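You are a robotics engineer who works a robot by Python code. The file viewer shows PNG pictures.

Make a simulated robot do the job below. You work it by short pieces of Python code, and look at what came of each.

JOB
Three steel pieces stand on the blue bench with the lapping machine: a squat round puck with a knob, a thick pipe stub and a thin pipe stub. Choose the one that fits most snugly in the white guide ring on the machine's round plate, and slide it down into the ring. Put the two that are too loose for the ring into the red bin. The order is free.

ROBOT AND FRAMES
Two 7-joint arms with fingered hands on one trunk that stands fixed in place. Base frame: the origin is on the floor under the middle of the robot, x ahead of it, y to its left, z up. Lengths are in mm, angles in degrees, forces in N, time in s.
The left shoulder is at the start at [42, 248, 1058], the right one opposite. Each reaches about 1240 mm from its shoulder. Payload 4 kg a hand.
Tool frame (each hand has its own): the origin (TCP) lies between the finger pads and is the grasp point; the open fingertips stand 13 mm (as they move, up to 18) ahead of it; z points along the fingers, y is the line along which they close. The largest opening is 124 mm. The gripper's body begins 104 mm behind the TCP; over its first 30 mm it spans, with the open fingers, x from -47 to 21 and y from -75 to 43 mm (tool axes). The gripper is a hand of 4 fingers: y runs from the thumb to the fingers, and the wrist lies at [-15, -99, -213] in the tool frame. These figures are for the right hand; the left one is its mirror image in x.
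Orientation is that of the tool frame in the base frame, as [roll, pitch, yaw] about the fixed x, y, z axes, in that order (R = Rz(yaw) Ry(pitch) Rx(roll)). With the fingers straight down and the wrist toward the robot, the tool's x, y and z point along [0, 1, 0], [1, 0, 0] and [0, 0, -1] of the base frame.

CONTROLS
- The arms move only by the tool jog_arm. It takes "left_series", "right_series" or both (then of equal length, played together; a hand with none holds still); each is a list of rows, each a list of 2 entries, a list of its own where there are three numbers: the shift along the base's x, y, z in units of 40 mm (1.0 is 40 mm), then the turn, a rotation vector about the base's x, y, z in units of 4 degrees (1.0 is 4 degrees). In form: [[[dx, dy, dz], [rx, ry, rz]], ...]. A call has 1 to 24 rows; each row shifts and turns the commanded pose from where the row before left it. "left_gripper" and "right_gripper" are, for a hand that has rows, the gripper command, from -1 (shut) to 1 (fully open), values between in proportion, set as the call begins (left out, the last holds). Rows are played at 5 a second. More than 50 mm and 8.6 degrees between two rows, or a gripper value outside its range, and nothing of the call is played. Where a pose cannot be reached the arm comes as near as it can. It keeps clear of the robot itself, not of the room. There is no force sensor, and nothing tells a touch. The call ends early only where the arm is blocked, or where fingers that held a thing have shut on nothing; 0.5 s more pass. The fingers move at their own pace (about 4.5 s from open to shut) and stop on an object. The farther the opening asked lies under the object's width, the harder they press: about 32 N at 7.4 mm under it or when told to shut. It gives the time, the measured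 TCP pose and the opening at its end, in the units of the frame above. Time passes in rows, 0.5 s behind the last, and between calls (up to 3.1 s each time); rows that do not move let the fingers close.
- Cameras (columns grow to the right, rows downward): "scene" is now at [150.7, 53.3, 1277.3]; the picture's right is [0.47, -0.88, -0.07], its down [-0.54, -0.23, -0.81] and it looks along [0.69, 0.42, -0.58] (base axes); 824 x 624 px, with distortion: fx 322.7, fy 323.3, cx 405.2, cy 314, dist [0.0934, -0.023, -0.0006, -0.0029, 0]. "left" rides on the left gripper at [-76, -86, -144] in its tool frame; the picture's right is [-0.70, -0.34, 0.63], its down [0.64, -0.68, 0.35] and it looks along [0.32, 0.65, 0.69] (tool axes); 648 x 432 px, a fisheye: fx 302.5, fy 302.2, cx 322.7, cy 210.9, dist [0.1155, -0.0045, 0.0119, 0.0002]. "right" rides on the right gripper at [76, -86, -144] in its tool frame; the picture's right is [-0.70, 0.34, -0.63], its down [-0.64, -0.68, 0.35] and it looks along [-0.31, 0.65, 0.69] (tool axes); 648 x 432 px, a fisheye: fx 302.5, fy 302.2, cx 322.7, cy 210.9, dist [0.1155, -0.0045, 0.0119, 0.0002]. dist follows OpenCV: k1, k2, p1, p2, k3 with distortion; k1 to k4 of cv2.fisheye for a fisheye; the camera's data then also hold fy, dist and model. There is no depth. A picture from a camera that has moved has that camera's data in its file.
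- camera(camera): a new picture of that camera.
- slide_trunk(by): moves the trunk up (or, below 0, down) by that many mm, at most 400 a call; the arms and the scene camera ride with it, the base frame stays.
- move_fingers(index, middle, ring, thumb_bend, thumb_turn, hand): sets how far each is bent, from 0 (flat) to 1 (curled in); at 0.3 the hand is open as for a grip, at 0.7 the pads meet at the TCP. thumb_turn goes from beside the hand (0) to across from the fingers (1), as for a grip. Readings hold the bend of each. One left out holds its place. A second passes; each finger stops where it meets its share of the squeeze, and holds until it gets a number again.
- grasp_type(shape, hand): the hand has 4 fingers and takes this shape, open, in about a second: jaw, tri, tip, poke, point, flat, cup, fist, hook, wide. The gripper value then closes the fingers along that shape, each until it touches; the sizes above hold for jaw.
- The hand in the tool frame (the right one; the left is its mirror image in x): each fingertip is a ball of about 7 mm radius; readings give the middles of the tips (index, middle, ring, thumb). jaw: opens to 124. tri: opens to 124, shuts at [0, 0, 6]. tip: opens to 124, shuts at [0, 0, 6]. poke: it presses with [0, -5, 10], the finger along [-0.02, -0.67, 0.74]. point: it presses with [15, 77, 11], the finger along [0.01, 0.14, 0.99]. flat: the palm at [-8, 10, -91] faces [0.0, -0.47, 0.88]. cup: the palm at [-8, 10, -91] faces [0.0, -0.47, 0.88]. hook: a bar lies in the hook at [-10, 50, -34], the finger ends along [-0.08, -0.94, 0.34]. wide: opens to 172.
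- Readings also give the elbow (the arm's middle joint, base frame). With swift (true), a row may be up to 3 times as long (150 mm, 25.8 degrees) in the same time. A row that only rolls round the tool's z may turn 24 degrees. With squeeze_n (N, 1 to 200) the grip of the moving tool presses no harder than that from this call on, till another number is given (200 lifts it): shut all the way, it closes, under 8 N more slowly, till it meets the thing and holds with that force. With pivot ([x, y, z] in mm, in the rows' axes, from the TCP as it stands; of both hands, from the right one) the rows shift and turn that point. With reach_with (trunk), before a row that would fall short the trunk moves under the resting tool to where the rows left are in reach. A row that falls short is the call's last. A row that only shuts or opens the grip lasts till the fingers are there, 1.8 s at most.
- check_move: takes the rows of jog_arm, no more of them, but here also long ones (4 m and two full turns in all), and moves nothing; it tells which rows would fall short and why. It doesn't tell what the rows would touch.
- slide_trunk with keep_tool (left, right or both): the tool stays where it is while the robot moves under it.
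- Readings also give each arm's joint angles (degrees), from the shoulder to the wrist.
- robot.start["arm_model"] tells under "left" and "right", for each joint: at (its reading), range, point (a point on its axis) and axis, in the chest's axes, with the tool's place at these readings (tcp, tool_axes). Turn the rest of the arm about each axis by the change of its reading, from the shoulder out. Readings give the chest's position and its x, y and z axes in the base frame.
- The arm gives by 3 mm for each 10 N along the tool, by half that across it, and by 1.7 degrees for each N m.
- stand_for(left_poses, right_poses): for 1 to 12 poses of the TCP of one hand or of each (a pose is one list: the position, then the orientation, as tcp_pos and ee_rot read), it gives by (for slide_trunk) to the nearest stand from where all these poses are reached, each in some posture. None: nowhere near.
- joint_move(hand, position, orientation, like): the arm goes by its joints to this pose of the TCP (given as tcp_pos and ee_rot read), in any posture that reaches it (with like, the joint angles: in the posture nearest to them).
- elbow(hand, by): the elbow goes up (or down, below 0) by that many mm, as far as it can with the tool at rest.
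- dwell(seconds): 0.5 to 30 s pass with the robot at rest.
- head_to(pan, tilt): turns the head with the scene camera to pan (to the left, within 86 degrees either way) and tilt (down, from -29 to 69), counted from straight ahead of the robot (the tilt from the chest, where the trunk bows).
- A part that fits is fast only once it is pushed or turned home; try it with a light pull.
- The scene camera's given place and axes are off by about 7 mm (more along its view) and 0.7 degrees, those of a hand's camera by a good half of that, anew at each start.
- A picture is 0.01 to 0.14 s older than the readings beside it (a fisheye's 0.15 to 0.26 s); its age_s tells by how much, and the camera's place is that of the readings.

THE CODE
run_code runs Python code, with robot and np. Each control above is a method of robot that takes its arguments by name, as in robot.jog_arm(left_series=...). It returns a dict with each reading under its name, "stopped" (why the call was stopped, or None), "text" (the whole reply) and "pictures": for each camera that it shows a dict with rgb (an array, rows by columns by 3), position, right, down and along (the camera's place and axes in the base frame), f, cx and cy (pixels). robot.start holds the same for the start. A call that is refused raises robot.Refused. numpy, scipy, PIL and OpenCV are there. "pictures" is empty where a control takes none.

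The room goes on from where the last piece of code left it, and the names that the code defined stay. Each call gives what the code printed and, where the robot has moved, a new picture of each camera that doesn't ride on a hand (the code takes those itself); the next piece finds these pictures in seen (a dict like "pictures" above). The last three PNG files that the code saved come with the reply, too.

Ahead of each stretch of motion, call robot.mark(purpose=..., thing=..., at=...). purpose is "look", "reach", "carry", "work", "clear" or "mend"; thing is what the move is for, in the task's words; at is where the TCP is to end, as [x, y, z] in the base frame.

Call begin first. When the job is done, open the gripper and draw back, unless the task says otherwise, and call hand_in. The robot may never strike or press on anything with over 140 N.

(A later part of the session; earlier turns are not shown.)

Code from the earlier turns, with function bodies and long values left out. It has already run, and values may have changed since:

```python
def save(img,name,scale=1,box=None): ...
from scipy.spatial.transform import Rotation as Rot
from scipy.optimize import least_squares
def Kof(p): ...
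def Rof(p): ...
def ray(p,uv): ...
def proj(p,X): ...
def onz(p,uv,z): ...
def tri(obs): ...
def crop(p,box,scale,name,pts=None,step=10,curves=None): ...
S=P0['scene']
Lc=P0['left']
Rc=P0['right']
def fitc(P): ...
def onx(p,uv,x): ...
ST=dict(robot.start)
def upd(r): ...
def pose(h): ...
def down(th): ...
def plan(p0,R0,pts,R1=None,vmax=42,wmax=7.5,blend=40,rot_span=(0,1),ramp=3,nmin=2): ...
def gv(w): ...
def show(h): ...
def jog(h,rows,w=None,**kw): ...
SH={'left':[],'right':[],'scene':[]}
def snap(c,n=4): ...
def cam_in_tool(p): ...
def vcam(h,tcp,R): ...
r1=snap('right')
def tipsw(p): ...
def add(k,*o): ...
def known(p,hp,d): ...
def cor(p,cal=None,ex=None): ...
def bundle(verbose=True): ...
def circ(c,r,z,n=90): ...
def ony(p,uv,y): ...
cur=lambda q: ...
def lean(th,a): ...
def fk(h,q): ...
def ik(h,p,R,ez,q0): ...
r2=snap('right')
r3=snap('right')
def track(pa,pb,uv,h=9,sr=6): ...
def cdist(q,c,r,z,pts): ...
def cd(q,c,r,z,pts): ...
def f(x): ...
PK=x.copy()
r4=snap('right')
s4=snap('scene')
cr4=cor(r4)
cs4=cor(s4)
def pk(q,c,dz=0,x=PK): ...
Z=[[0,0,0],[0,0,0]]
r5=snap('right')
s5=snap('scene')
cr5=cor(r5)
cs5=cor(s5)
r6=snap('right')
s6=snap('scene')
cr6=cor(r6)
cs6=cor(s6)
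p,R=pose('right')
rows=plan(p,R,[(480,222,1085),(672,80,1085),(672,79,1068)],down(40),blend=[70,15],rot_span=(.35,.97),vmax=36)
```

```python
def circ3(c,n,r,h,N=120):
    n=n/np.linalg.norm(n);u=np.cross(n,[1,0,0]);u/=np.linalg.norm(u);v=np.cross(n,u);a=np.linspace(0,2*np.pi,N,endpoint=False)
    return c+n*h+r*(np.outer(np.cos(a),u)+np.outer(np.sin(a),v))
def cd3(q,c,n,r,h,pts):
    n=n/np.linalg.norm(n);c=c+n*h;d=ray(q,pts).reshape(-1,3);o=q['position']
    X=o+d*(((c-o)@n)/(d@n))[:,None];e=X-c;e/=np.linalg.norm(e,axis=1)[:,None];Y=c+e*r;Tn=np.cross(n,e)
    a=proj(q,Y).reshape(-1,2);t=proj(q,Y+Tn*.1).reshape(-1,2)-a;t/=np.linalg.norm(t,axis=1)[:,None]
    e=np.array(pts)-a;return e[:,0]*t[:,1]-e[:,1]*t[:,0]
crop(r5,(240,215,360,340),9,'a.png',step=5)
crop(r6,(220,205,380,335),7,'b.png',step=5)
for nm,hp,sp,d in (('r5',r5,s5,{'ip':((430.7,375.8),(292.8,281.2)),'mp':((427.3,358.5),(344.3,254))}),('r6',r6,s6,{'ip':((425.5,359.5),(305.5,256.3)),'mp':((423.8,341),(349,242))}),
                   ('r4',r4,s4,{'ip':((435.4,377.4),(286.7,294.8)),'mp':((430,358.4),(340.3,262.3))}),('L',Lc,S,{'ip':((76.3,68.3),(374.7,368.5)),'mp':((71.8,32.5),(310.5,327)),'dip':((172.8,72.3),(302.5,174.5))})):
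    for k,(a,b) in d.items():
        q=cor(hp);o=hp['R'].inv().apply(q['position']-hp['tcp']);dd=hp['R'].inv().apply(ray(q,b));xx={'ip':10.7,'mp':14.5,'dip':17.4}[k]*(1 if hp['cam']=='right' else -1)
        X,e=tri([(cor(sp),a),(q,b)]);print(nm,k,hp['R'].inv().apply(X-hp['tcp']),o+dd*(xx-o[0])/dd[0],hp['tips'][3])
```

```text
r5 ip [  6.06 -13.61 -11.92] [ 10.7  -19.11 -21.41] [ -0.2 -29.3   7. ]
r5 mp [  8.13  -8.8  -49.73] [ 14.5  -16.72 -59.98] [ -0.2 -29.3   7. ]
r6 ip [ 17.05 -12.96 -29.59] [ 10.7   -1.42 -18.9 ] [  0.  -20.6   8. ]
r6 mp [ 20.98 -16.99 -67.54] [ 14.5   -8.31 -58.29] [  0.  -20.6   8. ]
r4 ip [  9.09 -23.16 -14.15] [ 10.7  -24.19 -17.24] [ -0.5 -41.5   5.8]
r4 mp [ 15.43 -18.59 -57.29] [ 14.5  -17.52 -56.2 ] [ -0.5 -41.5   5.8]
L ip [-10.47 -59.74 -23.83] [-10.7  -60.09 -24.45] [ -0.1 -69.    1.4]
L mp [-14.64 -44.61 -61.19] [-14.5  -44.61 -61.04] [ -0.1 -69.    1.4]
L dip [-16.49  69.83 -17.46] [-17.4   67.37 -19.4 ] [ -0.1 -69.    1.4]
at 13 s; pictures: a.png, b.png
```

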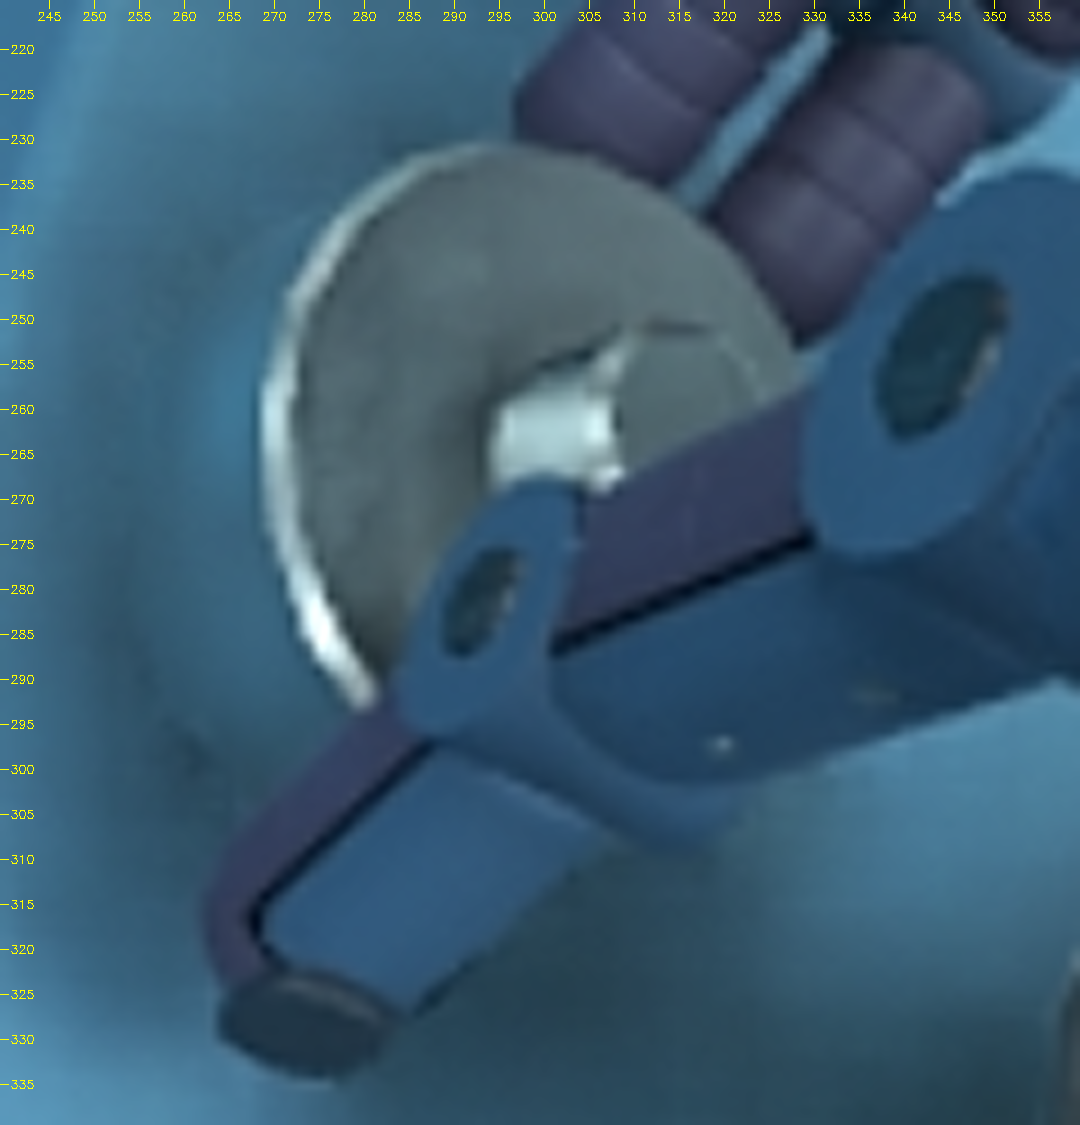

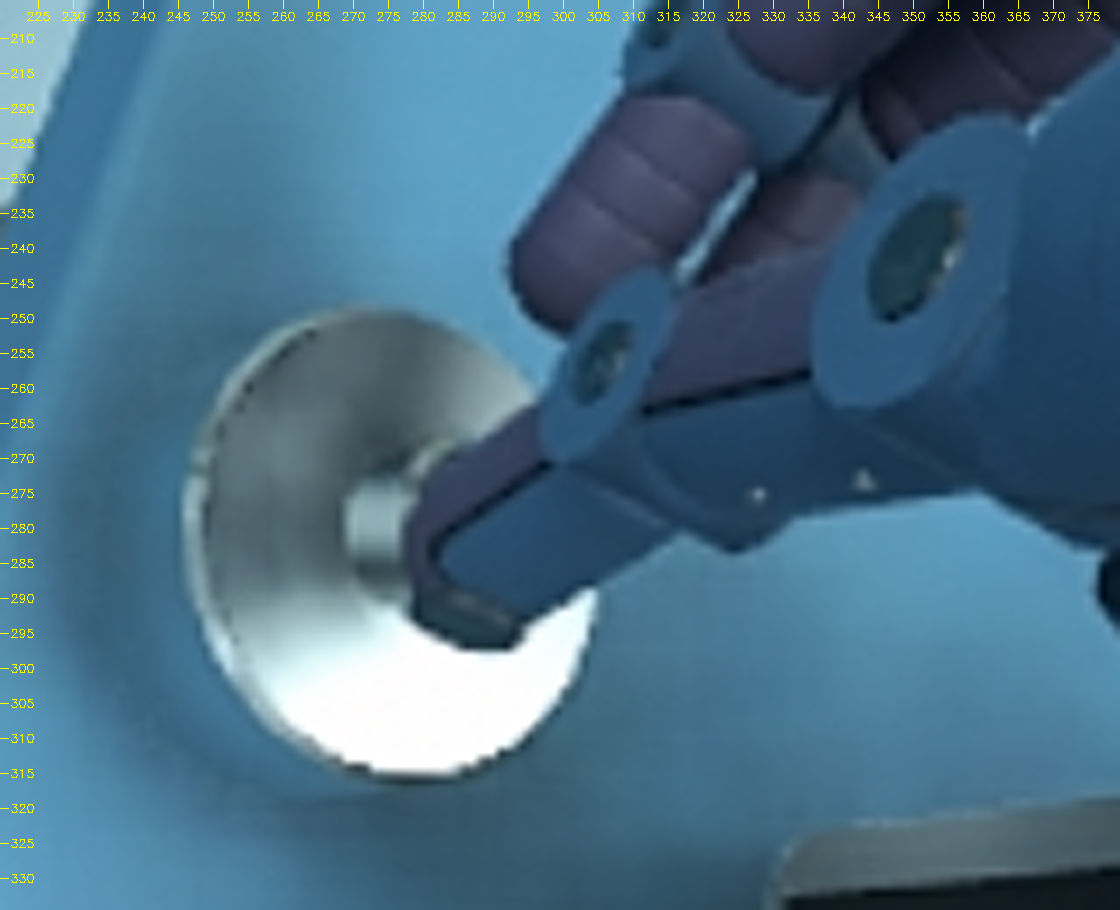

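```python
for p_ in (Rc,r1,r2,r3,r4,r5,r6): print(cam_in_tool(p_)[0],Rot.from_matrix(cam_in_tool(p_)[1]).as_rotvec(degrees=True))
def toolcam(h):
    L=[cam_in_tool(p_) for p_ in SH[h]]
    q=dict(SH[h][0]);q['ex']=np.zeros(6);q['position']=np.array([76. if h=='right' else -76.,-86,-144])
    M=Rot.from_matrix([l[1] for l in L]).mean().as_matrix();q['right'],q['down'],q['along']=M.T;return cor(q)
TC=toolcam('right')
print(proj(TC,r4['tips']),proj(TC,r5['tips']),proj(TC,r6['tips']))
for nm,ip,mp in(('r4',(286.7,294.8),(340.3,262.3)),('r5',(292.8,281.2),(344.3,254)),('r6',(305.5,256.3),(350.3,241.5))): print(nm,onx(TC,ip,10.7),onx(TC,mp,14.5))
def fitpuck(q,x0,D,up,tilt=True):
    def f(x):
        c=x[:3];n=np.array([x[3],x[4],up]) if tilt else np.array([0,0,up*1.])
        g={'face':(22.6,0),'rim':(24,-1.6),'bot':(24,-21.5),'kb':(8,0),'kr':(8,9),'kf':(7,10)}
        return np.concatenate([cd3(q,c,n,*g[k],v) for k,v in D.items()])
    r=least_squares(f,np.r_[x0,0,0]);print('c',r.x[:3],'tilt',np.degrees(np.arctan(r.x[3:])),'rms',np.std(r.fun).round(2));return r.x
D5={'rim':[(268.5,260),(269.6,273),(273.3,284),(278.5,292.5),(271.3,247),(277,238.5),(284,233)],'face':[(272.3,260),(273.3,273),(277,283.5),(300,230.8),(309,233.5),(317,239),(324,247),(328,254)],
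    'kb':[(294,263),(295.3,258.5),(294.3,268)],'kf':[(307.6,262),(309,255),(316,251.5),(322,255)]}
D4={'rim':[(259.5,268),(261,282),(266,293.5),(272,301.5),(262.5,253),(269,243.5),(278,237.5)],'face':[(263,268),(264.5,282),(269,292.5),(290,236),(303,239.5),(314,250),(320,263)],'kb':[(285,270),(287,264),(287,277)],'kf':[(299,268),(301.5,259),(301,277)]}
D6={'rim':[(245.5,280),(248,295),(255,306),(265,313.5),(248.5,265),(256,255)],'face':[(249.3,280),(251.5,294),(274,249),(287,253),(295,260.5),(304.7,291),(301,303),(293,312),(280,315)],'kb':[(268.7,279),(270,287),(270.5,273.5)]}
for D in (D4,D5,D6):
    fitpuck(TC,[0,0,0],D,-1);fitpuck(TC,[0,0,0],D,-1,False)
for q,D in ((cr4,D4),(cr5,D5),(cr6,D6)): fitpuck(q,[486,224,873],D,1,False)
```

```text
[  78.25  -87.95 -144.98] [-41.65  43.77 134.58]
[  76.96  -86.39 -144.65] [-41.67  43.65 134.57]
[  75.7   -86.08 -144.5 ] [-41.56  43.86 134.56]
[  75.68  -86.18 -144.59] [-41.54  43.88 134.56]
[  76.27  -83.46 -144.01] [-41.59  43.61 134.58]
[  74.21  -83.88 -143.82] [-41.71  43.52 134.61]
[  76.64  -85.3  -145.82] [-41.65  43.62 134.55]
[[311.85 216.34]
 [329.61 233.96]
 [417.67 288.46]
 [266.9  334.74]] [[304.84 226.37]
 [323.78 242.57]
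 [431.38 283.54]
 [274.8  315.05]] [[301.37 236.51]
 [321.51 250.44]
 [422.16 286.62]
 [279.98 301.88]]
r4 [ 10.7  -26.78 -17.8 ] [ 14.5  -20.22 -56.65]
r5 [ 10.7  -18.59 -17.36] [ 14.5  -16.12 -57.21]
r6 [ 10.7   -2.7  -18.17] [ 14.5   -9.67 -58.1 ]
c [ 2.28 -3.69  0.22] tilt [-3.25  3.17] rms 0.59
c [ 0.16 -0.57  4.88] tilt [0. 0.] rms 0.88
c [ 0.99  0.07 -4.7 ] tilt [-1.4   3.21] rms 0.36
c [-0.96  3.06 -0.37] tilt [0. 0.] rms 0.64
c [-4.26  1.56 32.81] tilt [-0.22  1.37] rms 0.36
c [-4.72  2.06 33.82] tilt [0. 0.] rms 0.39
c [484.84 225.31 871.82] tilt [0. 0.] rms 0.88
c [487.97 228.11 873.81] tilt [0. 0.] rms 0.64
c [486.   227.24 873.98] tilt [0. 0.] rms 0.39
at 13 s; pictures: none, as the robot has not moved
```

```python
q=ST['right_joint angles'];p_,R_,pts=fk('right',q);print(p_,ST['right_tcp_pos'],pts[3],ST['right_elbow'])
p,R=pose('right');wr=p+R.apply([-15,-99,-213]);print(wr,pts[5])
def tube(a,b,r,n=8):
    ax=(b-a)/np.linalg.norm(b-a);return [circ3(a+(b-a)*t,ax,r,0,60) for t in np.linspace(0,1,n)]
crop(s6,(440,170,824,420),3,'a.png',step=20,curves=[proj(cs6,c_) for c_ in tube(pts[4],wr,45)])
def boxdist(P,lo,hi): return np.linalg.norm(np.maximum(0,np.maximum(lo-P,P-hi)),axis=1)
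def clear(tcp,Rr,ez):
    qq=ik('right',np.array(tcp)+(p_-p),Rr,ez,q);pp=fk('right',qq)[2];w=np.array(tcp)+Rr.apply([-15,-99,-213])
    P=pp[4]+np.outer(np.linspace(-.3,1,40),w-pp[4]);return boxdist(P,np.array([540,-162,860]),np.array([956,212,986])).min().round(1),qq.round(0)
def leanx(th,a): return down(th)*Rot.from_euler('x',-a,degrees=True)
print(leanx(90,9).apply([0,0,-100]))
print('before',clear((484,224,873.7),down(76),1031))
for th in (76,65,55):
  for ez in (980,1000,1030,1060): print(th,ez,clear((486+21*np.cos(np.radians(th)),227+21*np.sin(np.radians(th)),872),leanx(th,9),ez))
```

```text
[476.88 220.95 913.34] [481.3, 225.7, 906.0] [ 552.52 -348.59 1054.5 ] [554.1, -350.9, 1053.7]
[ 472.35  125.55 1118.8 ] [ 466.79  119.69 1125.77]
[ -0.   -15.64  98.77]
before (np.float64(68.6), array([  95.,   15.,  -82.,  120., -108.,   65., -149.]))
76 980 (np.float64(28.9), array([  89.,   16.,  -79.,  121., -116.,   61., -149.]))
76 1000 (np.float64(41.7), array([  92.,   16.,  -81.,  121., -116.,   59., -147.]))
76 1030 (np.float64(60.9), array([  95.,   17.,  -85.,  121., -115.,   55., -145.]))
76 1060 (np.float64(79.3), array([  99.,   17.,  -88.,  121., -114.,   52., -144.]))
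65 980 (np.float64(28.4), array([  89.,   15.,  -80.,  122., -125.,   67., -135.]))
65 1000 (np.float64(41.2), array([  92.,   15.,  -82.,  122., -124.,   65., -134.]))
65 1030 (np.float64(60.6), array([  95.,   16.,  -85.,  122., -124.,   62., -131.]))
65 1060 (np.float64(79.6), array([  99.,   16.,  -88.,  122., -123.,   59., -129.]))
55 980 (np.float64(27.0), array([  89.,   13.,  -80.,  124., -131.,   74., -125.]))
55 1000 (np.float64(39.9), array([  92.,   14.,  -82.,  124., -130.,   72., -123.]))
55 1030 (np.float64(60.0), array([  95.,   14.,  -85.,  124., -129.,   69., -120.]))
55 1060 (np.float64(79.7), array([  99.,   14.,  -88.,  124., -128.,   66., -118.]))
at 13 s; pictures: a.png
```

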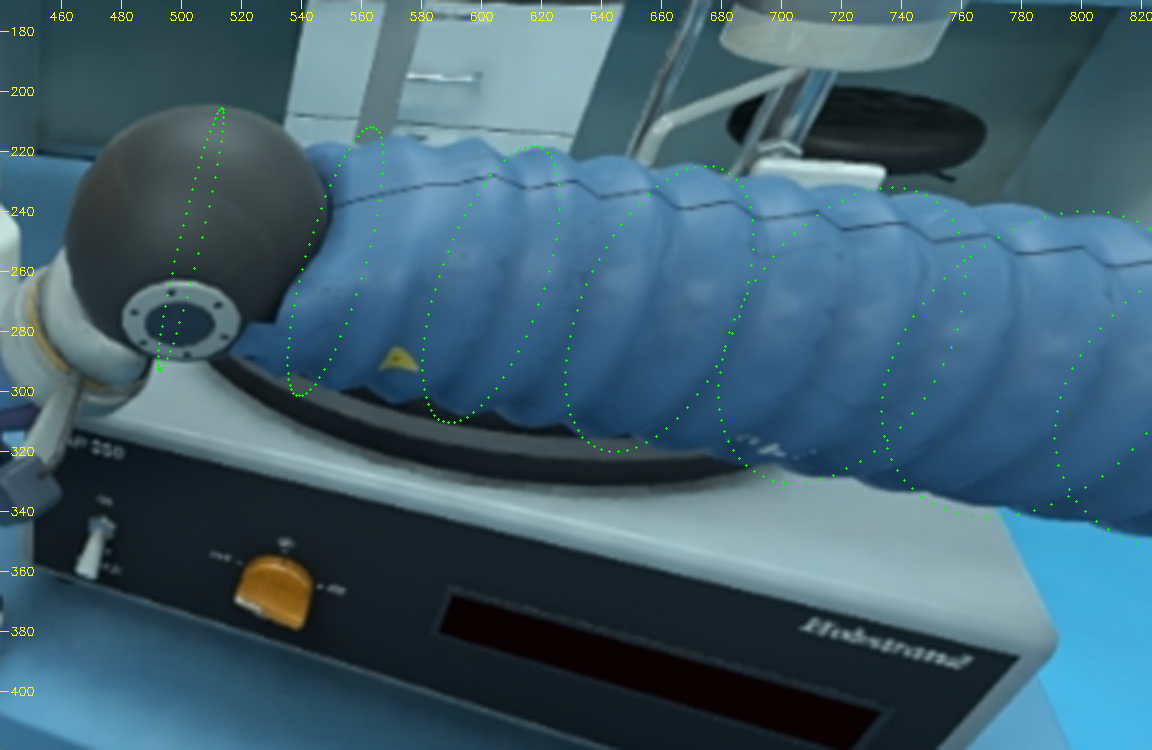

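```python
robot.mark(purpose='mend',thing='squat round puck with a knob',at=[492,247,872])
upd(robot.elbow(hand='right',by=45));show('right')
upd(robot.move_fingers(hand='right',index=.65,middle=.65,thumb_bend=.335));show('right')
r7=snap('right');r7['cam']='right';s7=snap('scene');s7['cam']='scene'
cr7=cor(r7);cs7=cor(s7)
crop(r7,(215,205,385,400),6,'a.png',step=5,curves=pk(cr7,(486,227)),pts=proj(TC,r7['tips']))
crop(s7,(385,325,485,405),12,'b.png',step=5,curves=pk(cs7,(486,227)),pts=proj(cs7,tipsw(r7)))
```

```text
t 13.5 stopped None
  right_tcp_pos [481.5, 225.7, 905.6]
  right_ee_rot [179.9, -0.1, 166.1]
  right_grip_width 36.6
  right_bend [0.58, 0.58, 0.95, 0.58, 1.0]
  right_fingertips [[8.4, 25.0, 4.8], [-9.7, 24.8, 5.0], [-24.4, -11.2, -67.3], [0.4, -25.8, 6.3]]
  right_joint angles [103.6, 15.8, -86.2, 119.7, -103.0, 59.6, -146.9]
  right_elbow [552.1, -351.9, 1100.6]
  chest [6.6, 4.9, 1063.0]
t 14.6 stopped None
  right_tcp_pos [481.4, 225.8, 906.0]
  right_ee_rot [179.9, -0.1, 166.1]
  right_grip_width 59.8
  right_bend [0.65, 0.65, 0.95, 0.14, 1.0]
  right_fingertips [[7.9, 14.2, 4.7], [-9.5, 15.2, 5.7], [-24.4, -11.2, -67.3], [-5.5, -58.9, 4.2]]
  right_joint angles [103.6, 15.7, -86.2, 119.7, -103.0, 59.7, -146.9]
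  right_elbow [552.1, -351.9, 1100.6]
  chest [6.6, 4.9, 1063.1]
at 15 s; pictures: scene, a.png, b.png
```

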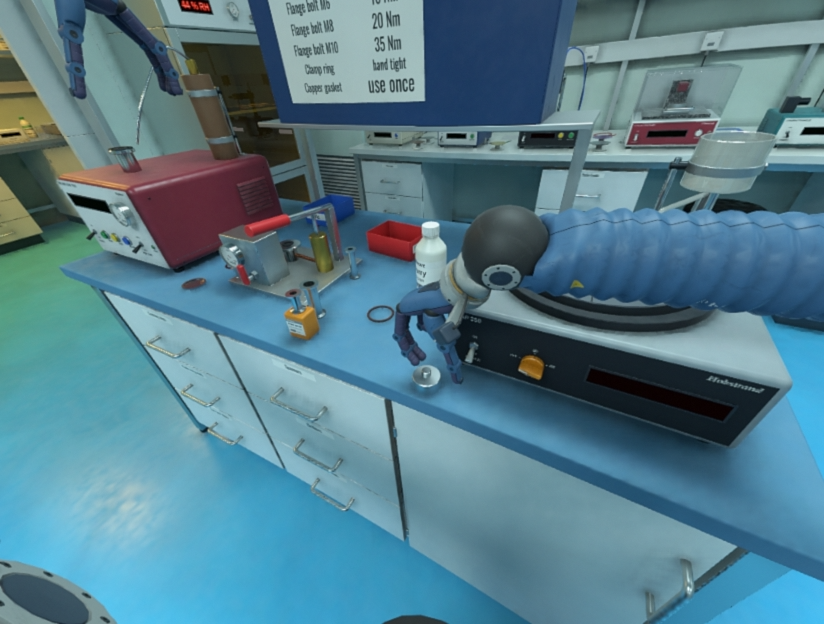

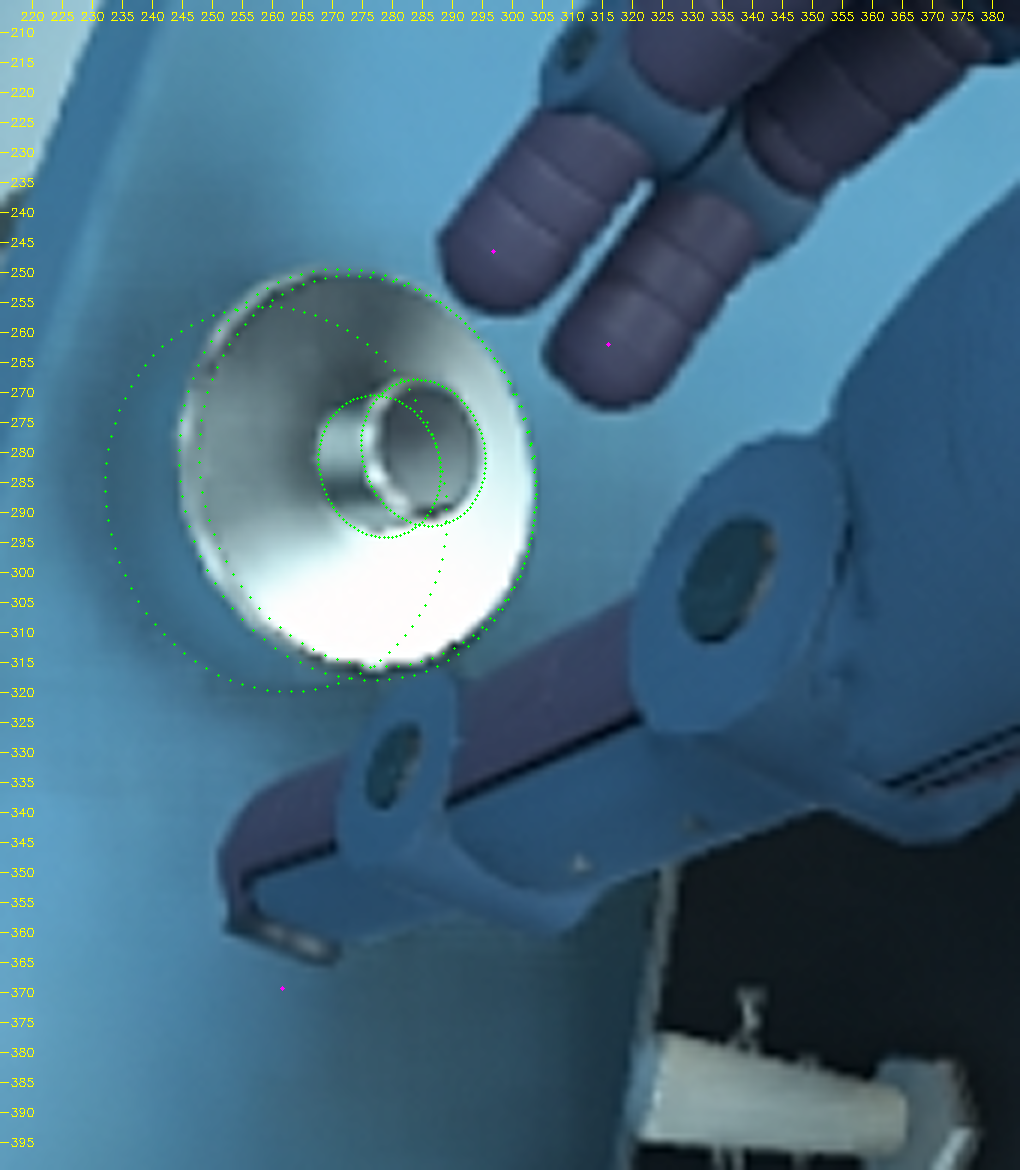

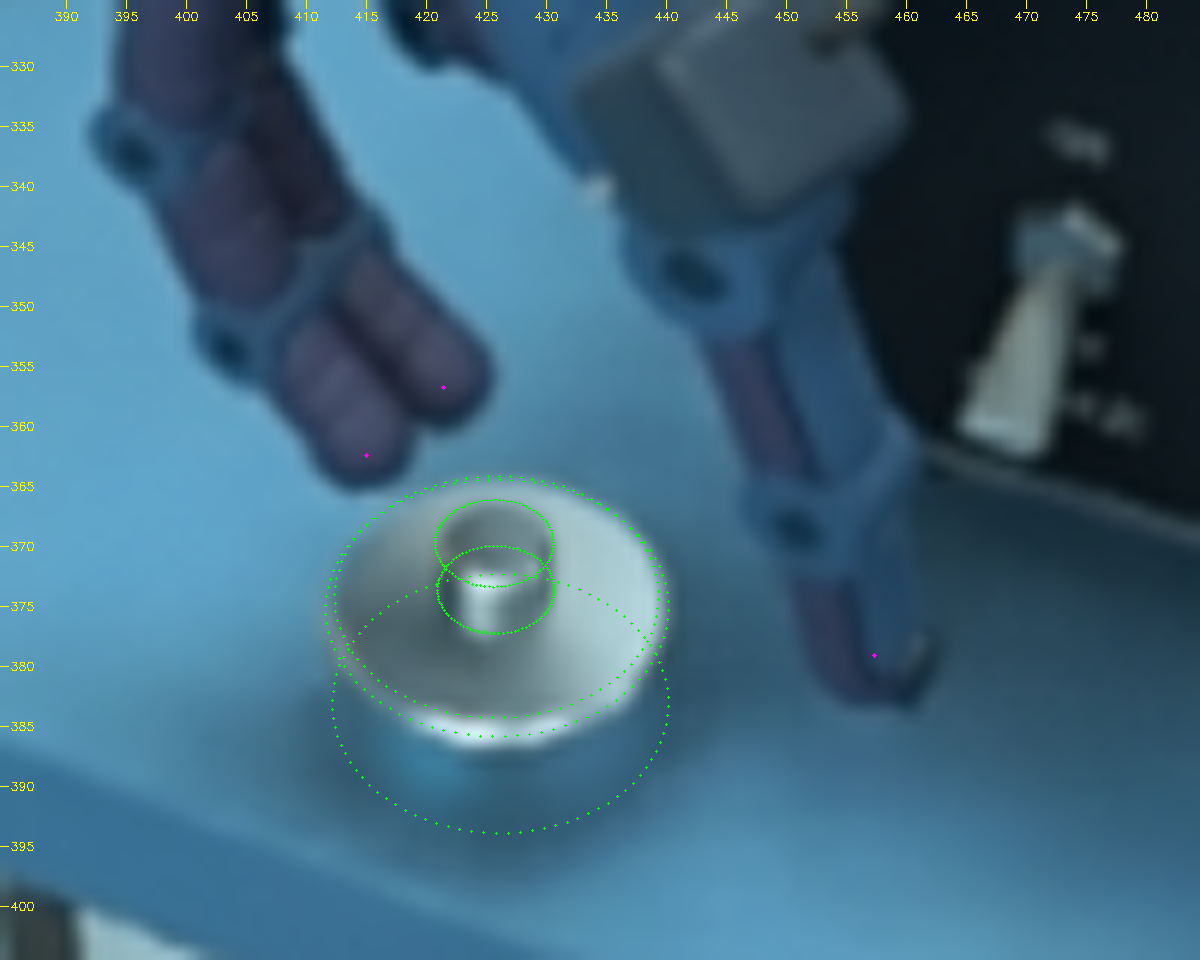

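```python
p,R=pose('right')
rows=plan(p,R,[(490,249,897)],leanx(74,6),vmax=12,wmax=3,ramp=2)
jog('right',rows)
r8=snap('right');r8['cam']='right';s8=snap('scene');s8['cam']='scene'
cr8=cor(r8);cs8=cor(s8)
crop(r8,(205,215,385,410),6,'a.png',step=10,curves=pk(cr8,(486,227)),pts=proj(TC,r8['tips']))
crop(s8,(375,325,475,405),12,'b.png',step=5,curves=pk(cs8,(486,227)),pts=proj(cs8,tipsw(r8)))
print(tipsw(r8),cam_in_tool(r8)[0])
```

```text
t 15.7 stopped None
  right_tcp_pos [489.0, 247.4, 898.1]
  right_ee_rot [173.9, 0.0, 164.0]
  right_grip_width 65.6
  right_bend [0.65, 0.65, 0.95, 0.32, 1.0]
  right_fingertips [[7.9, 14.2, 4.7], [-9.5, 15.2, 5.7], [-24.4, -11.2, -67.3], [-4.9, -64.2, 3.5]]
  right_joint angles [101.1, 15.4, -86.3, 119.9, -111.2, 56.3, -142.2]
  right_elbow [551.7, -351.8, 1078.7]
  chest [6.6, 4.8, 1063.0]
[[485.44 263.63 894.94]
 [502.46 259.89 894.05]
 [507.41 223.09 963.83]
 [476.22 185.04 887.8 ]] [  75.29  -85.96 -145.76]
at 16 s; pictures: scene, a.png, b.png
```

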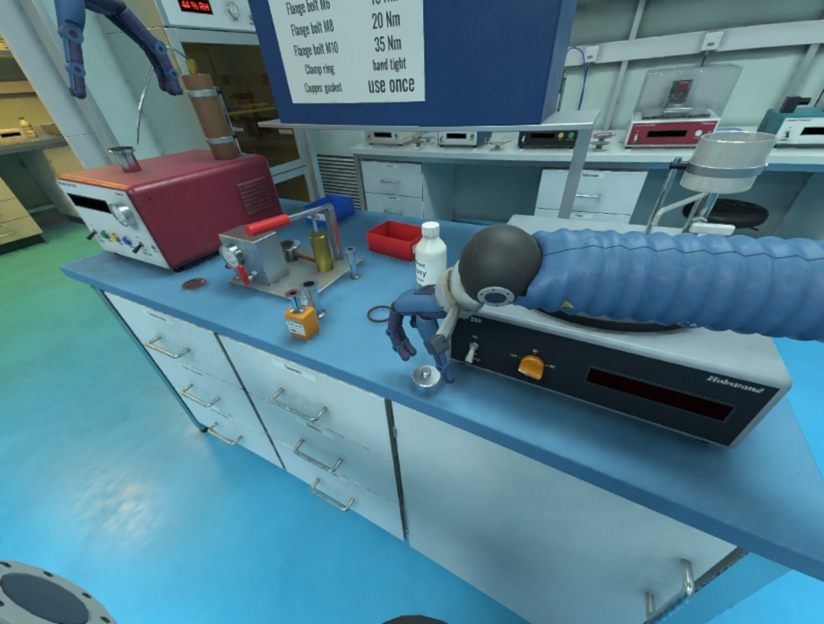

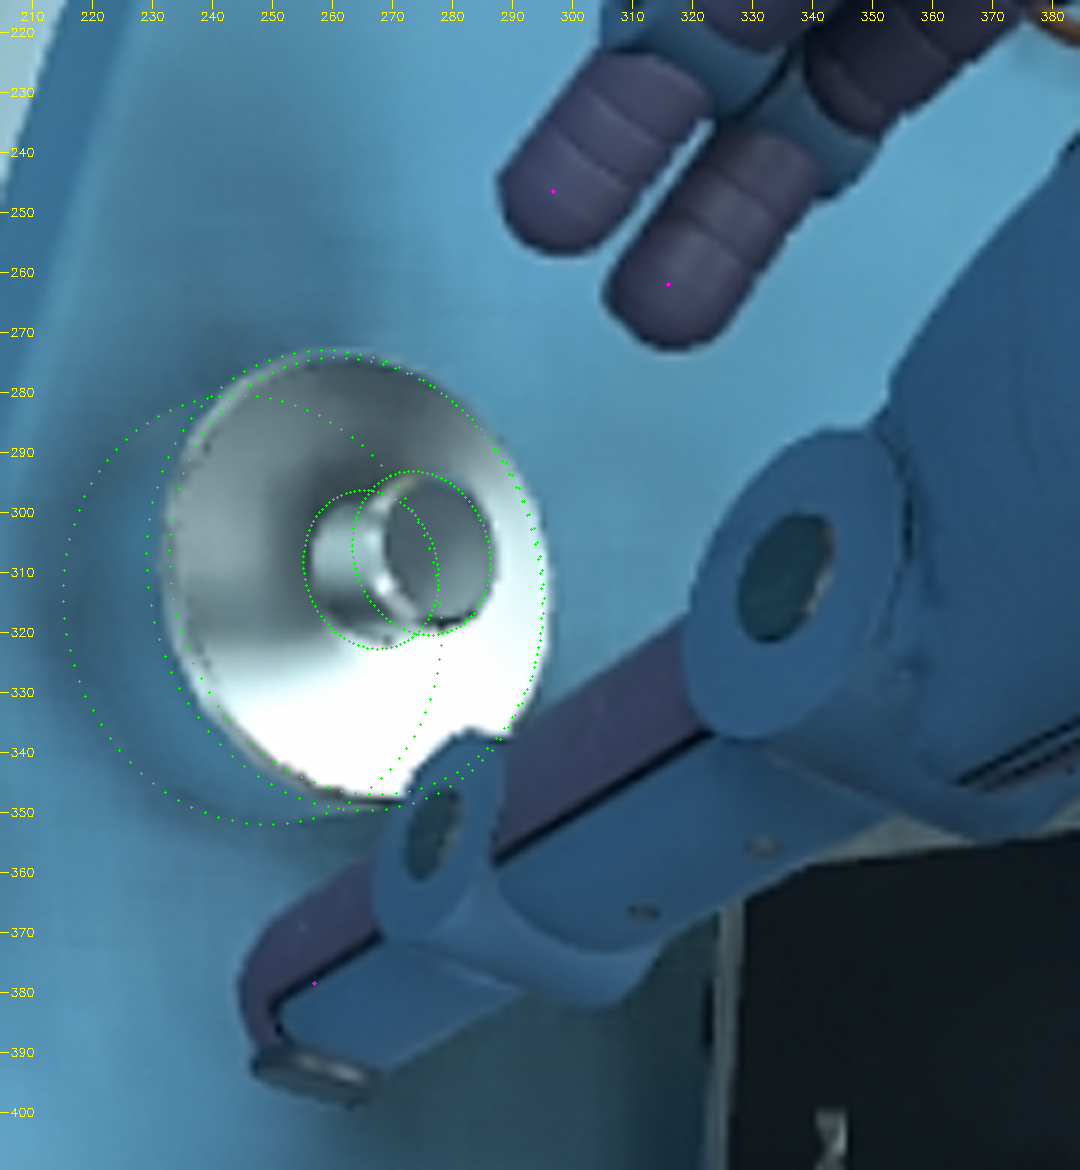

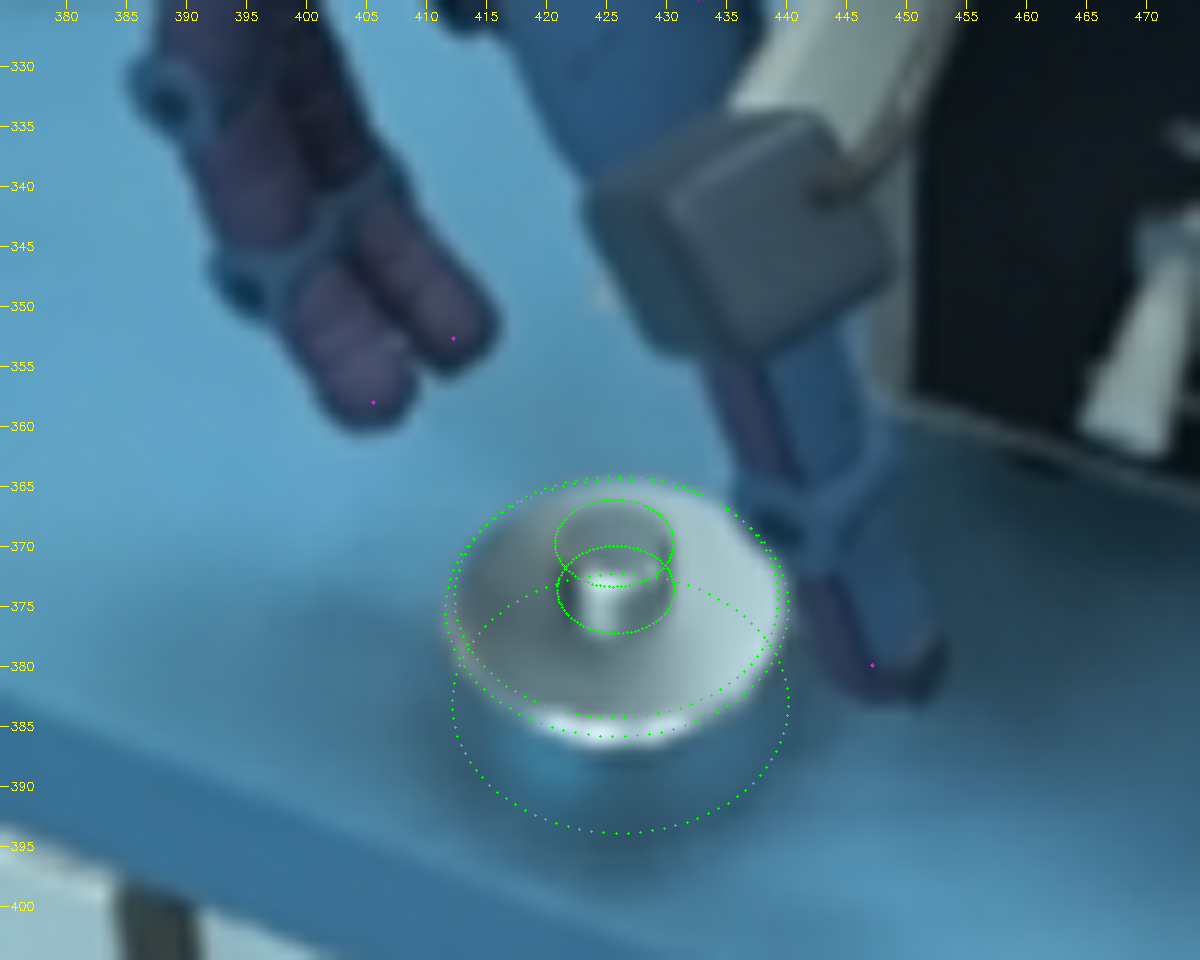

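```python
p,R=pose('right')
rows=plan(p,R,[p+[0.3,0,-26.6]],leanx(74,5.5),vmax=12,wmax=3,ramp=2)
jog('right',rows)
r9=snap('right');r9['cam']='right';print(tipsw(r9))
upd(robot.move_fingers(hand='right',index=.715,middle=.715,thumb_bend=.47));show('right')
r10=snap('right');r10['cam']='right';s10=snap('scene');s10['cam']='scene'
cs10=cor(s10)
crop(r9,(215,215,385,410),6,'a.png',step=10,curves=pk(cor(r9),(486,227)),pts=proj(TC,r9['tips']))
crop(r10,(215,215,385,410),6,'b.png',step=10,curves=pk(cor(r10),(486,227)),pts=proj(TC,r10['tips']))
crop(s10,(375,325,475,405),12,'c.png',step=5,curves=pk(cs10,(486,227)),pts=proj(cs10,tipsw(r10)))
print(tipsw(r10),cam_in_tool(r10)[0]);print(ST['text'][:300])
```

```text
t 16.9 stopped None
  right_tcp_pos [489.9, 248.9, 872.7]
  right_ee_rot [174.5, -0.1, 164.0]
  right_grip_width 65.6
  right_bend [0.65, 0.65, 0.95, 0.32, 1.0]
  right_fingertips [[7.9, 14.2, 4.7], [-9.5, 15.2, 5.7], [-24.4, -11.2, -67.3], [-4.9, -64.2, 3.5]]
  right_joint angles [99.5, 15.0, -87.9, 119.7, -113.2, 55.9, -142.0]
  right_elbow [554.7, -348.2, 1064.2]
  chest [6.6, 4.9, 1063.1]
[[486.32 265.1  869.4 ]
 [503.35 261.35 868.47]
 [508.61 225.23 938.57]
 [477.07 186.45 863.05]]
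t 18.2 stopped None
  right_tcp_pos [490.0, 247.6, 873.7]
  right_ee_rot [174.9, -0.1, 164.0]
  right_grip_width 46.1
  right_bend [0.69, 0.69, 0.95, 0.43, 1.0]
  right_fingertips [[9.7, 8.5, 4.7], [-8.6, 8.3, 5.0], [-24.4, -11.2, -67.3], [-2.7, -52.0, 2.7]]
  right_joint angles [99.7, 15.0, -87.9, 119.6, -112.9, 56.0, -142.1]
  right_elbow [554.5, -346.0, 1065.1]
  chest [6.3, 4.6, 1063.1]
[[483.12 258.82 869.79]
 [500.66 253.61 869.44]
 [508.84 224.37 939.7 ]
 [478.37 197.3  866.38]] [  76.12  -85.22 -145.32]
time_s: 18.2
left_tcp_pos: [518.3, 750.1, 1262.1]
left_ee_rot: [-179.9, 0.1, 89.9]
left_grip_width: 123.6
left_shape: jaw
left_bend: [0.3, 0.3, 0.3, 0.3, 0.98]
left_fingertips: [[-8.2, 69.0, 5.4], [8.6, 68.9, 5.0], [25.8, 70.4, 0.0], [-0.1, -69.0, 1.4]]
left_joint angles: [19.3, 98.7, 31.4, 89.9, 97
at 18 s; pictures: scene, a.png, b.png, c.png
```

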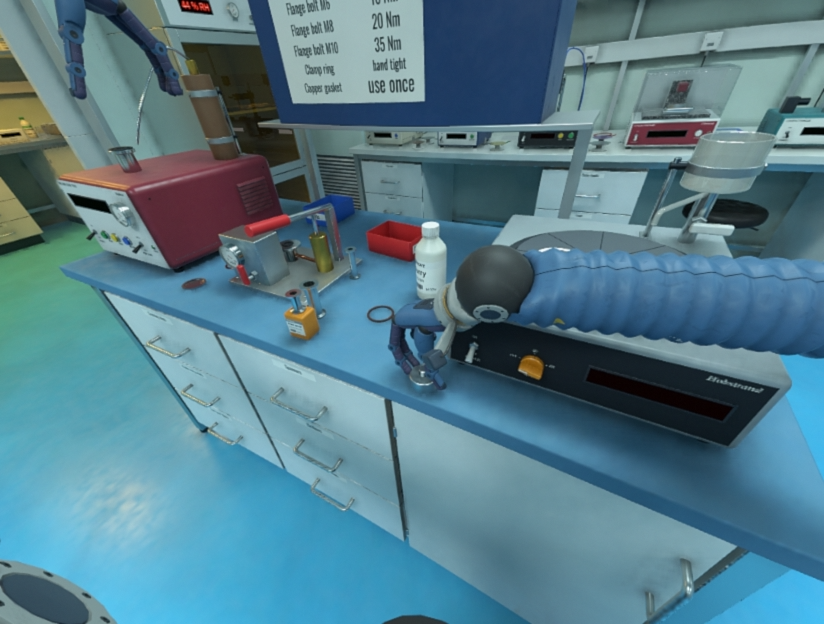

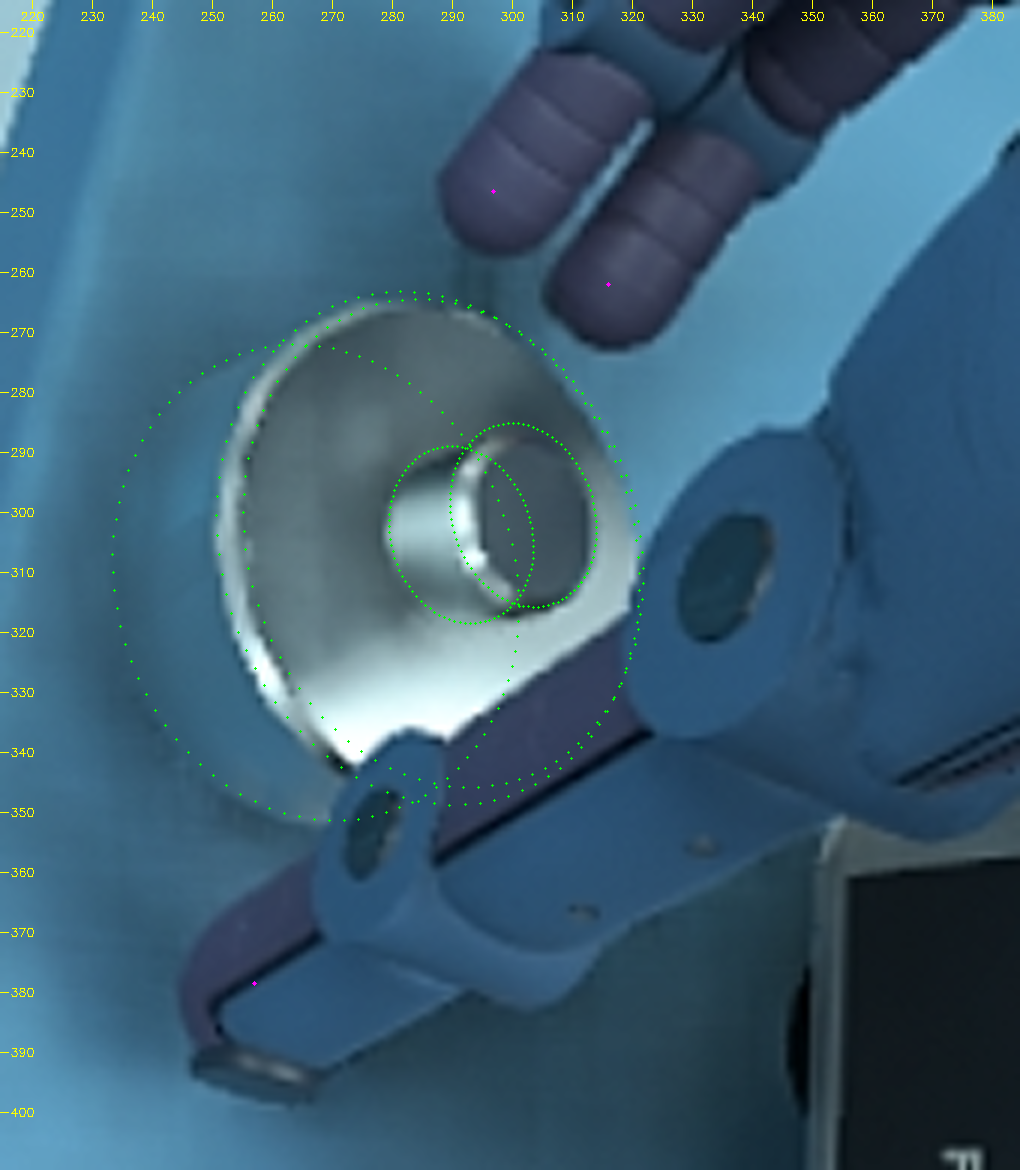

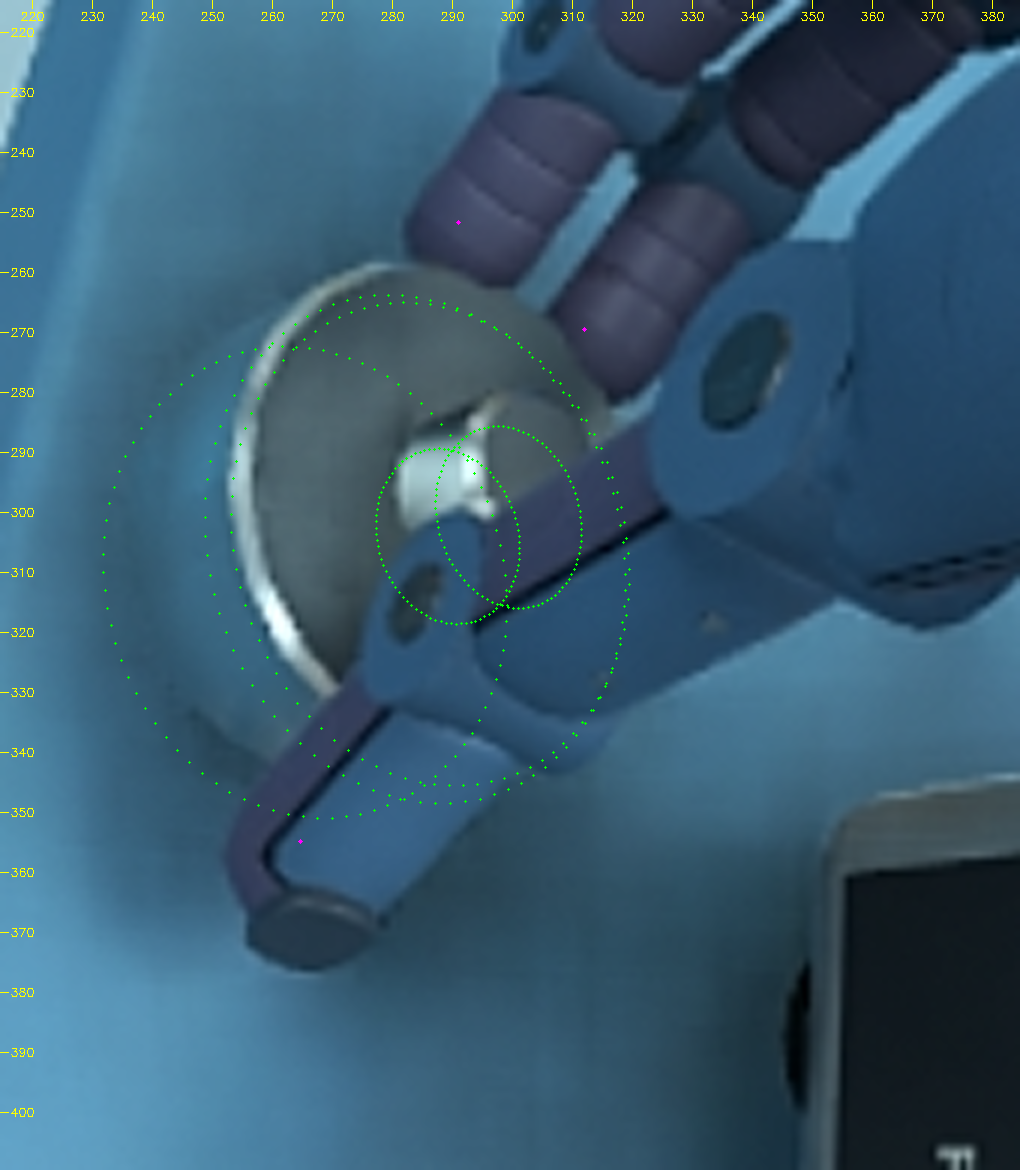

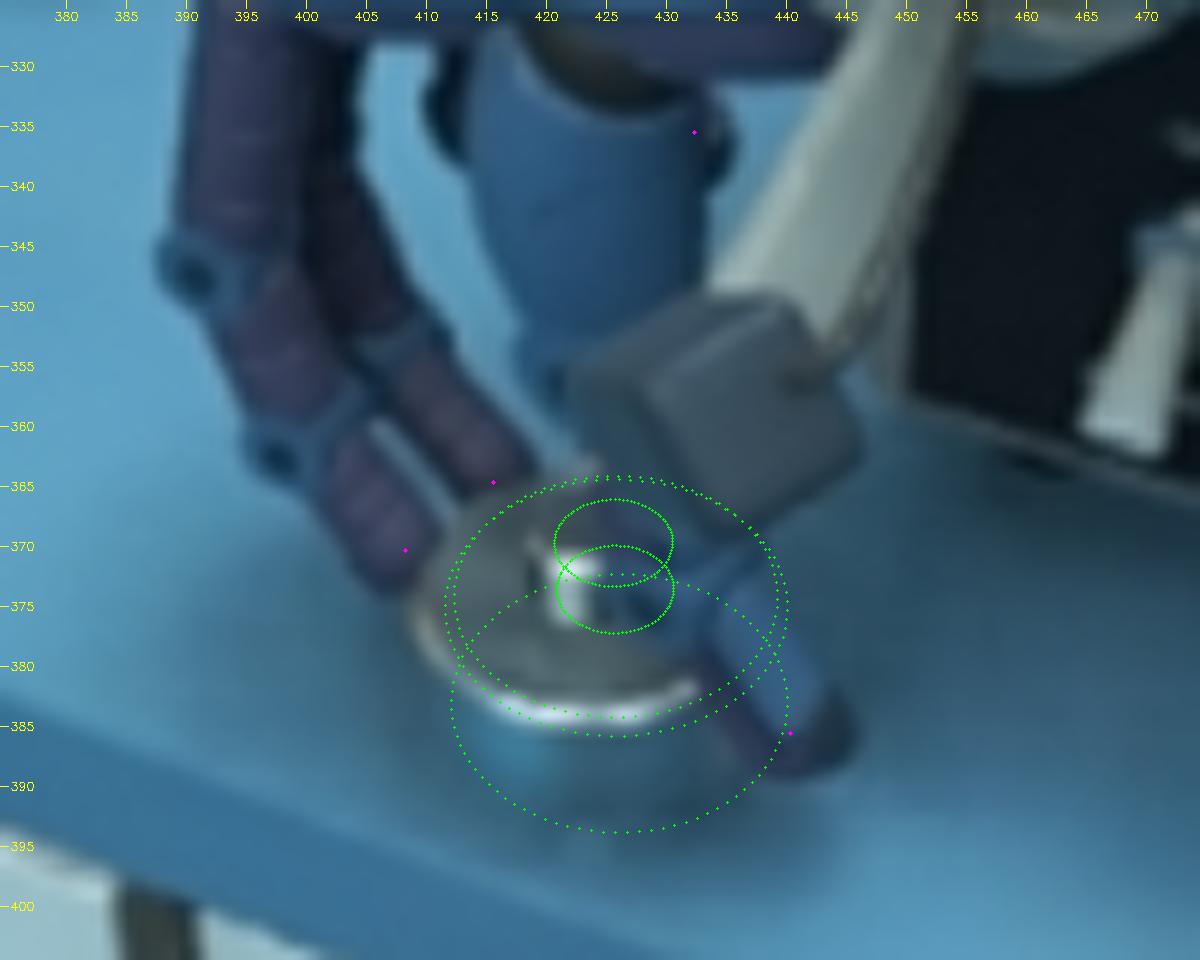

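```python
for nm,ip,mp,tip in(('r9',(276.7,353.7),(335.5,311),r9['tips'][3]),('r10',(284,315),(339,276.3),r10['tips'][3]),('r5',(292.8,281.2),(344.3,254),r5['tips'][3]),('r4',(286.7,294.8),(340.3,262.3),r4['tips'][3])):
    a=onx(TC,ip,10.7+tip[0]*.75);b=onx(TC,mp,14.5+tip[0]*.4);print(nm,a,b,tip,np.degrees(np.arctan2(a[1]-tip[1],tip[2]-a[2])),np.hypot(a[1]-tip[1],tip[2]-a[2]),np.degrees(np.arctan2(b[1]-a[1],a[2]-b[2])))
D10={'rim':[(252.7,296),(255,311),(261,323.5),(268,331),(254.5,281),(260,269),(269,261)],'face':[(256.8,296),(259,310),(264.5,320),(281,258.5),(294,261),(305,268),(313,278),(317,286)],'kb':[(280.7,295),(282.5,289),(281.5,301)],'kf':[(295.8,293),(297.5,284),(304,281.5),(311,286)]}
D9={'rim':[(250.7,305),(253,321),(259,333),(268,342),(253,288),(259,275),(268,267)],'face':[(254.5,305),(256.5,319),(262,330.5),(283,265),(296,268),(308,277),(317,291),(321,308)],'kb':[(279,302),(281.5,294),(281.5,311)],'kf':[(294,300),(297,290),(304,288),(311,294),(313.3,303),(310,313),(300,313)]}
for D in (D9,D10):
    fitpuck(TC,[0,-20,0],D,-1)
for q,D in ((cor(r9),D9),(cor(r10),D10)): fitpuck(q,[486,224,873],D,1,False);fitpuck(q,[486,224,873],D,1)
```

```text
r9 [  7.02 -55.71 -26.05] [ 12.54 -41.88 -61.91] [ -4.9 -64.2   3.5] 16.022158476988995 30.74846679770693 21.097712953548875
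r10 [  8.67 -37.09 -20.29] [ 13.42 -26.56 -57.66] [ -2.7 -52.    2.7] 32.956002917337116 27.401827072957726 15.735793159308201
r5 [ 10.55 -18.42 -17.06] [ 14.42 -16.02 -57.09] [ -0.2 -29.3   7. ] 24.326854053171065 26.40056528973614 3.439795857342763
r4 [ 10.33 -26.42 -17.03] [ 14.3  -19.99 -56.35] [ -0.5 -41.5   5.8] 33.44719816722741 27.365180614322774 9.283737152799697
c [  0.26 -25.14  -6.82] tilt [-1.94  7.42] rms 0.63
c [  1.42 -21.87  -7.42] tilt [-2.63  9.46] rms 0.44
c [484.64 225.2  875.26] tilt [0. 0.] rms 0.79
c [483.   224.08 877.56] tilt [2.49 1.48] rms 0.63
c [486.4  230.05 875.03] tilt [0. 0.] rms 0.92
c [482.7  227.18 880.69] tilt [3.69 3.45] rms 0.44
at 18 s; pictures: none, as the robot has not moved
```

```python
upd(robot.move_fingers(hand='right',thumb_bend=.365));show('right')
p,R=pose('right')
dy=np.array([np.cos(np.radians(74)),np.sin(np.radians(74)),0])
rows=plan(p,leanx(74,5.5),[p+dy*2.5+[0,0,-3.8]],leanx(74,2.5),vmax=12,wmax=3,ramp=1)
jog('right',rows)
r11=snap('right');r11['cam']='right';print(tipsw(r11))
upd(robot.move_fingers(hand='right',index=.76,middle=.76));show('right')
r12=snap('right');r12['cam']='right';s12=snap('scene');s12['cam']='scene'
cs12=cor(s12)
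crop(r11,(215,215,385,410),6,'a.png',step=10,pts=proj(TC,r11['tips']))
crop(r12,(215,215,385,410),6,'b.png',step=10,pts=proj(TC,r12['tips']))
crop(s12,(375,325,475,405),12,'c.png',step=5,pts=proj(cs12,tipsw(r12)))
print(tipsw(r12),cam_in_tool(r12)[0])
```

```text
t 19.6 stopped None
  right_tcp_pos [490.5, 248.1, 871.6]
  right_ee_rot [174.8, -0.1, 164.0]
  right_grip_width 54.9
  right_bend [0.71, 0.71, 0.95, 0.42, 1.0]
  right_fingertips [[7.9, 4.8, 3.1], [-8.6, 4.8, 3.1], [-24.4, -11.2, -67.3], [-4.4, -62.5, 2.9]]
  right_joint angles [99.5, 15.0, -87.9, 119.7, -113.1, 55.9, -142.1]
  right_elbow [554.2, -349.4, 1066.5]
  chest [6.5, 4.7, 1063.1]
t 20.5 stopped None
  right_tcp_pos [490.6, 249.7, 868.4]
  right_ee_rot [177.6, -0.1, 164.1]
  right_grip_width 53.4
  right_bend [0.71, 0.71, 0.95, 0.41, 1.0]
  right_fingertips [[7.2, 4.5, 3.0], [-8.9, 3.7, 3.1], [-24.4, -11.2, -67.3], [-4.4, -62.5, 2.9]]
  right_joint angles [100.4, 13.8, -88.5, 118.3, -110.5, 57.5, -143.1]
  right_elbow [552.8, -337.8, 1071.9]
  chest [6.5, 5.0, 1063.1]
[[484.94 256.12 865.6 ]
 [500.2  250.94 865.44]
 [510.34 229.51 935.13]
 [477.75 188.56 862.88]]
t 21.8 stopped None
  right_tcp_pos [490.8, 249.7, 868.3]
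  right_ee_rot [177.6, -0.1, 164.0]
  right_grip_width 48.5
  right_bend [0.76, 0.75, 0.95, 0.42, 1.0]
  right_fingertips [[3.7, -5.3, -7.7], [-10.1, -5.6, -9.1], [-24.4, -11.2, -67.3], [-5.3, -69.0, -0.7]]
  right_joint angles [100.3, 13.8, -88.5, 118.3, -110.5, 57.5, -143.1]
  right_elbow [552.8, -337.8, 1071.9]
  chest [6.5, 5.0, 1063.1]
[[485.71 245.32 875.78]
 [498.88 241.17 877.14]
 [510.51 229.48 935.03]
 [476.88 181.94 866.1 ]] [  76.82  -84.29 -145.32]
at 22 s; pictures: scene, a.png, b.png, c.png
```

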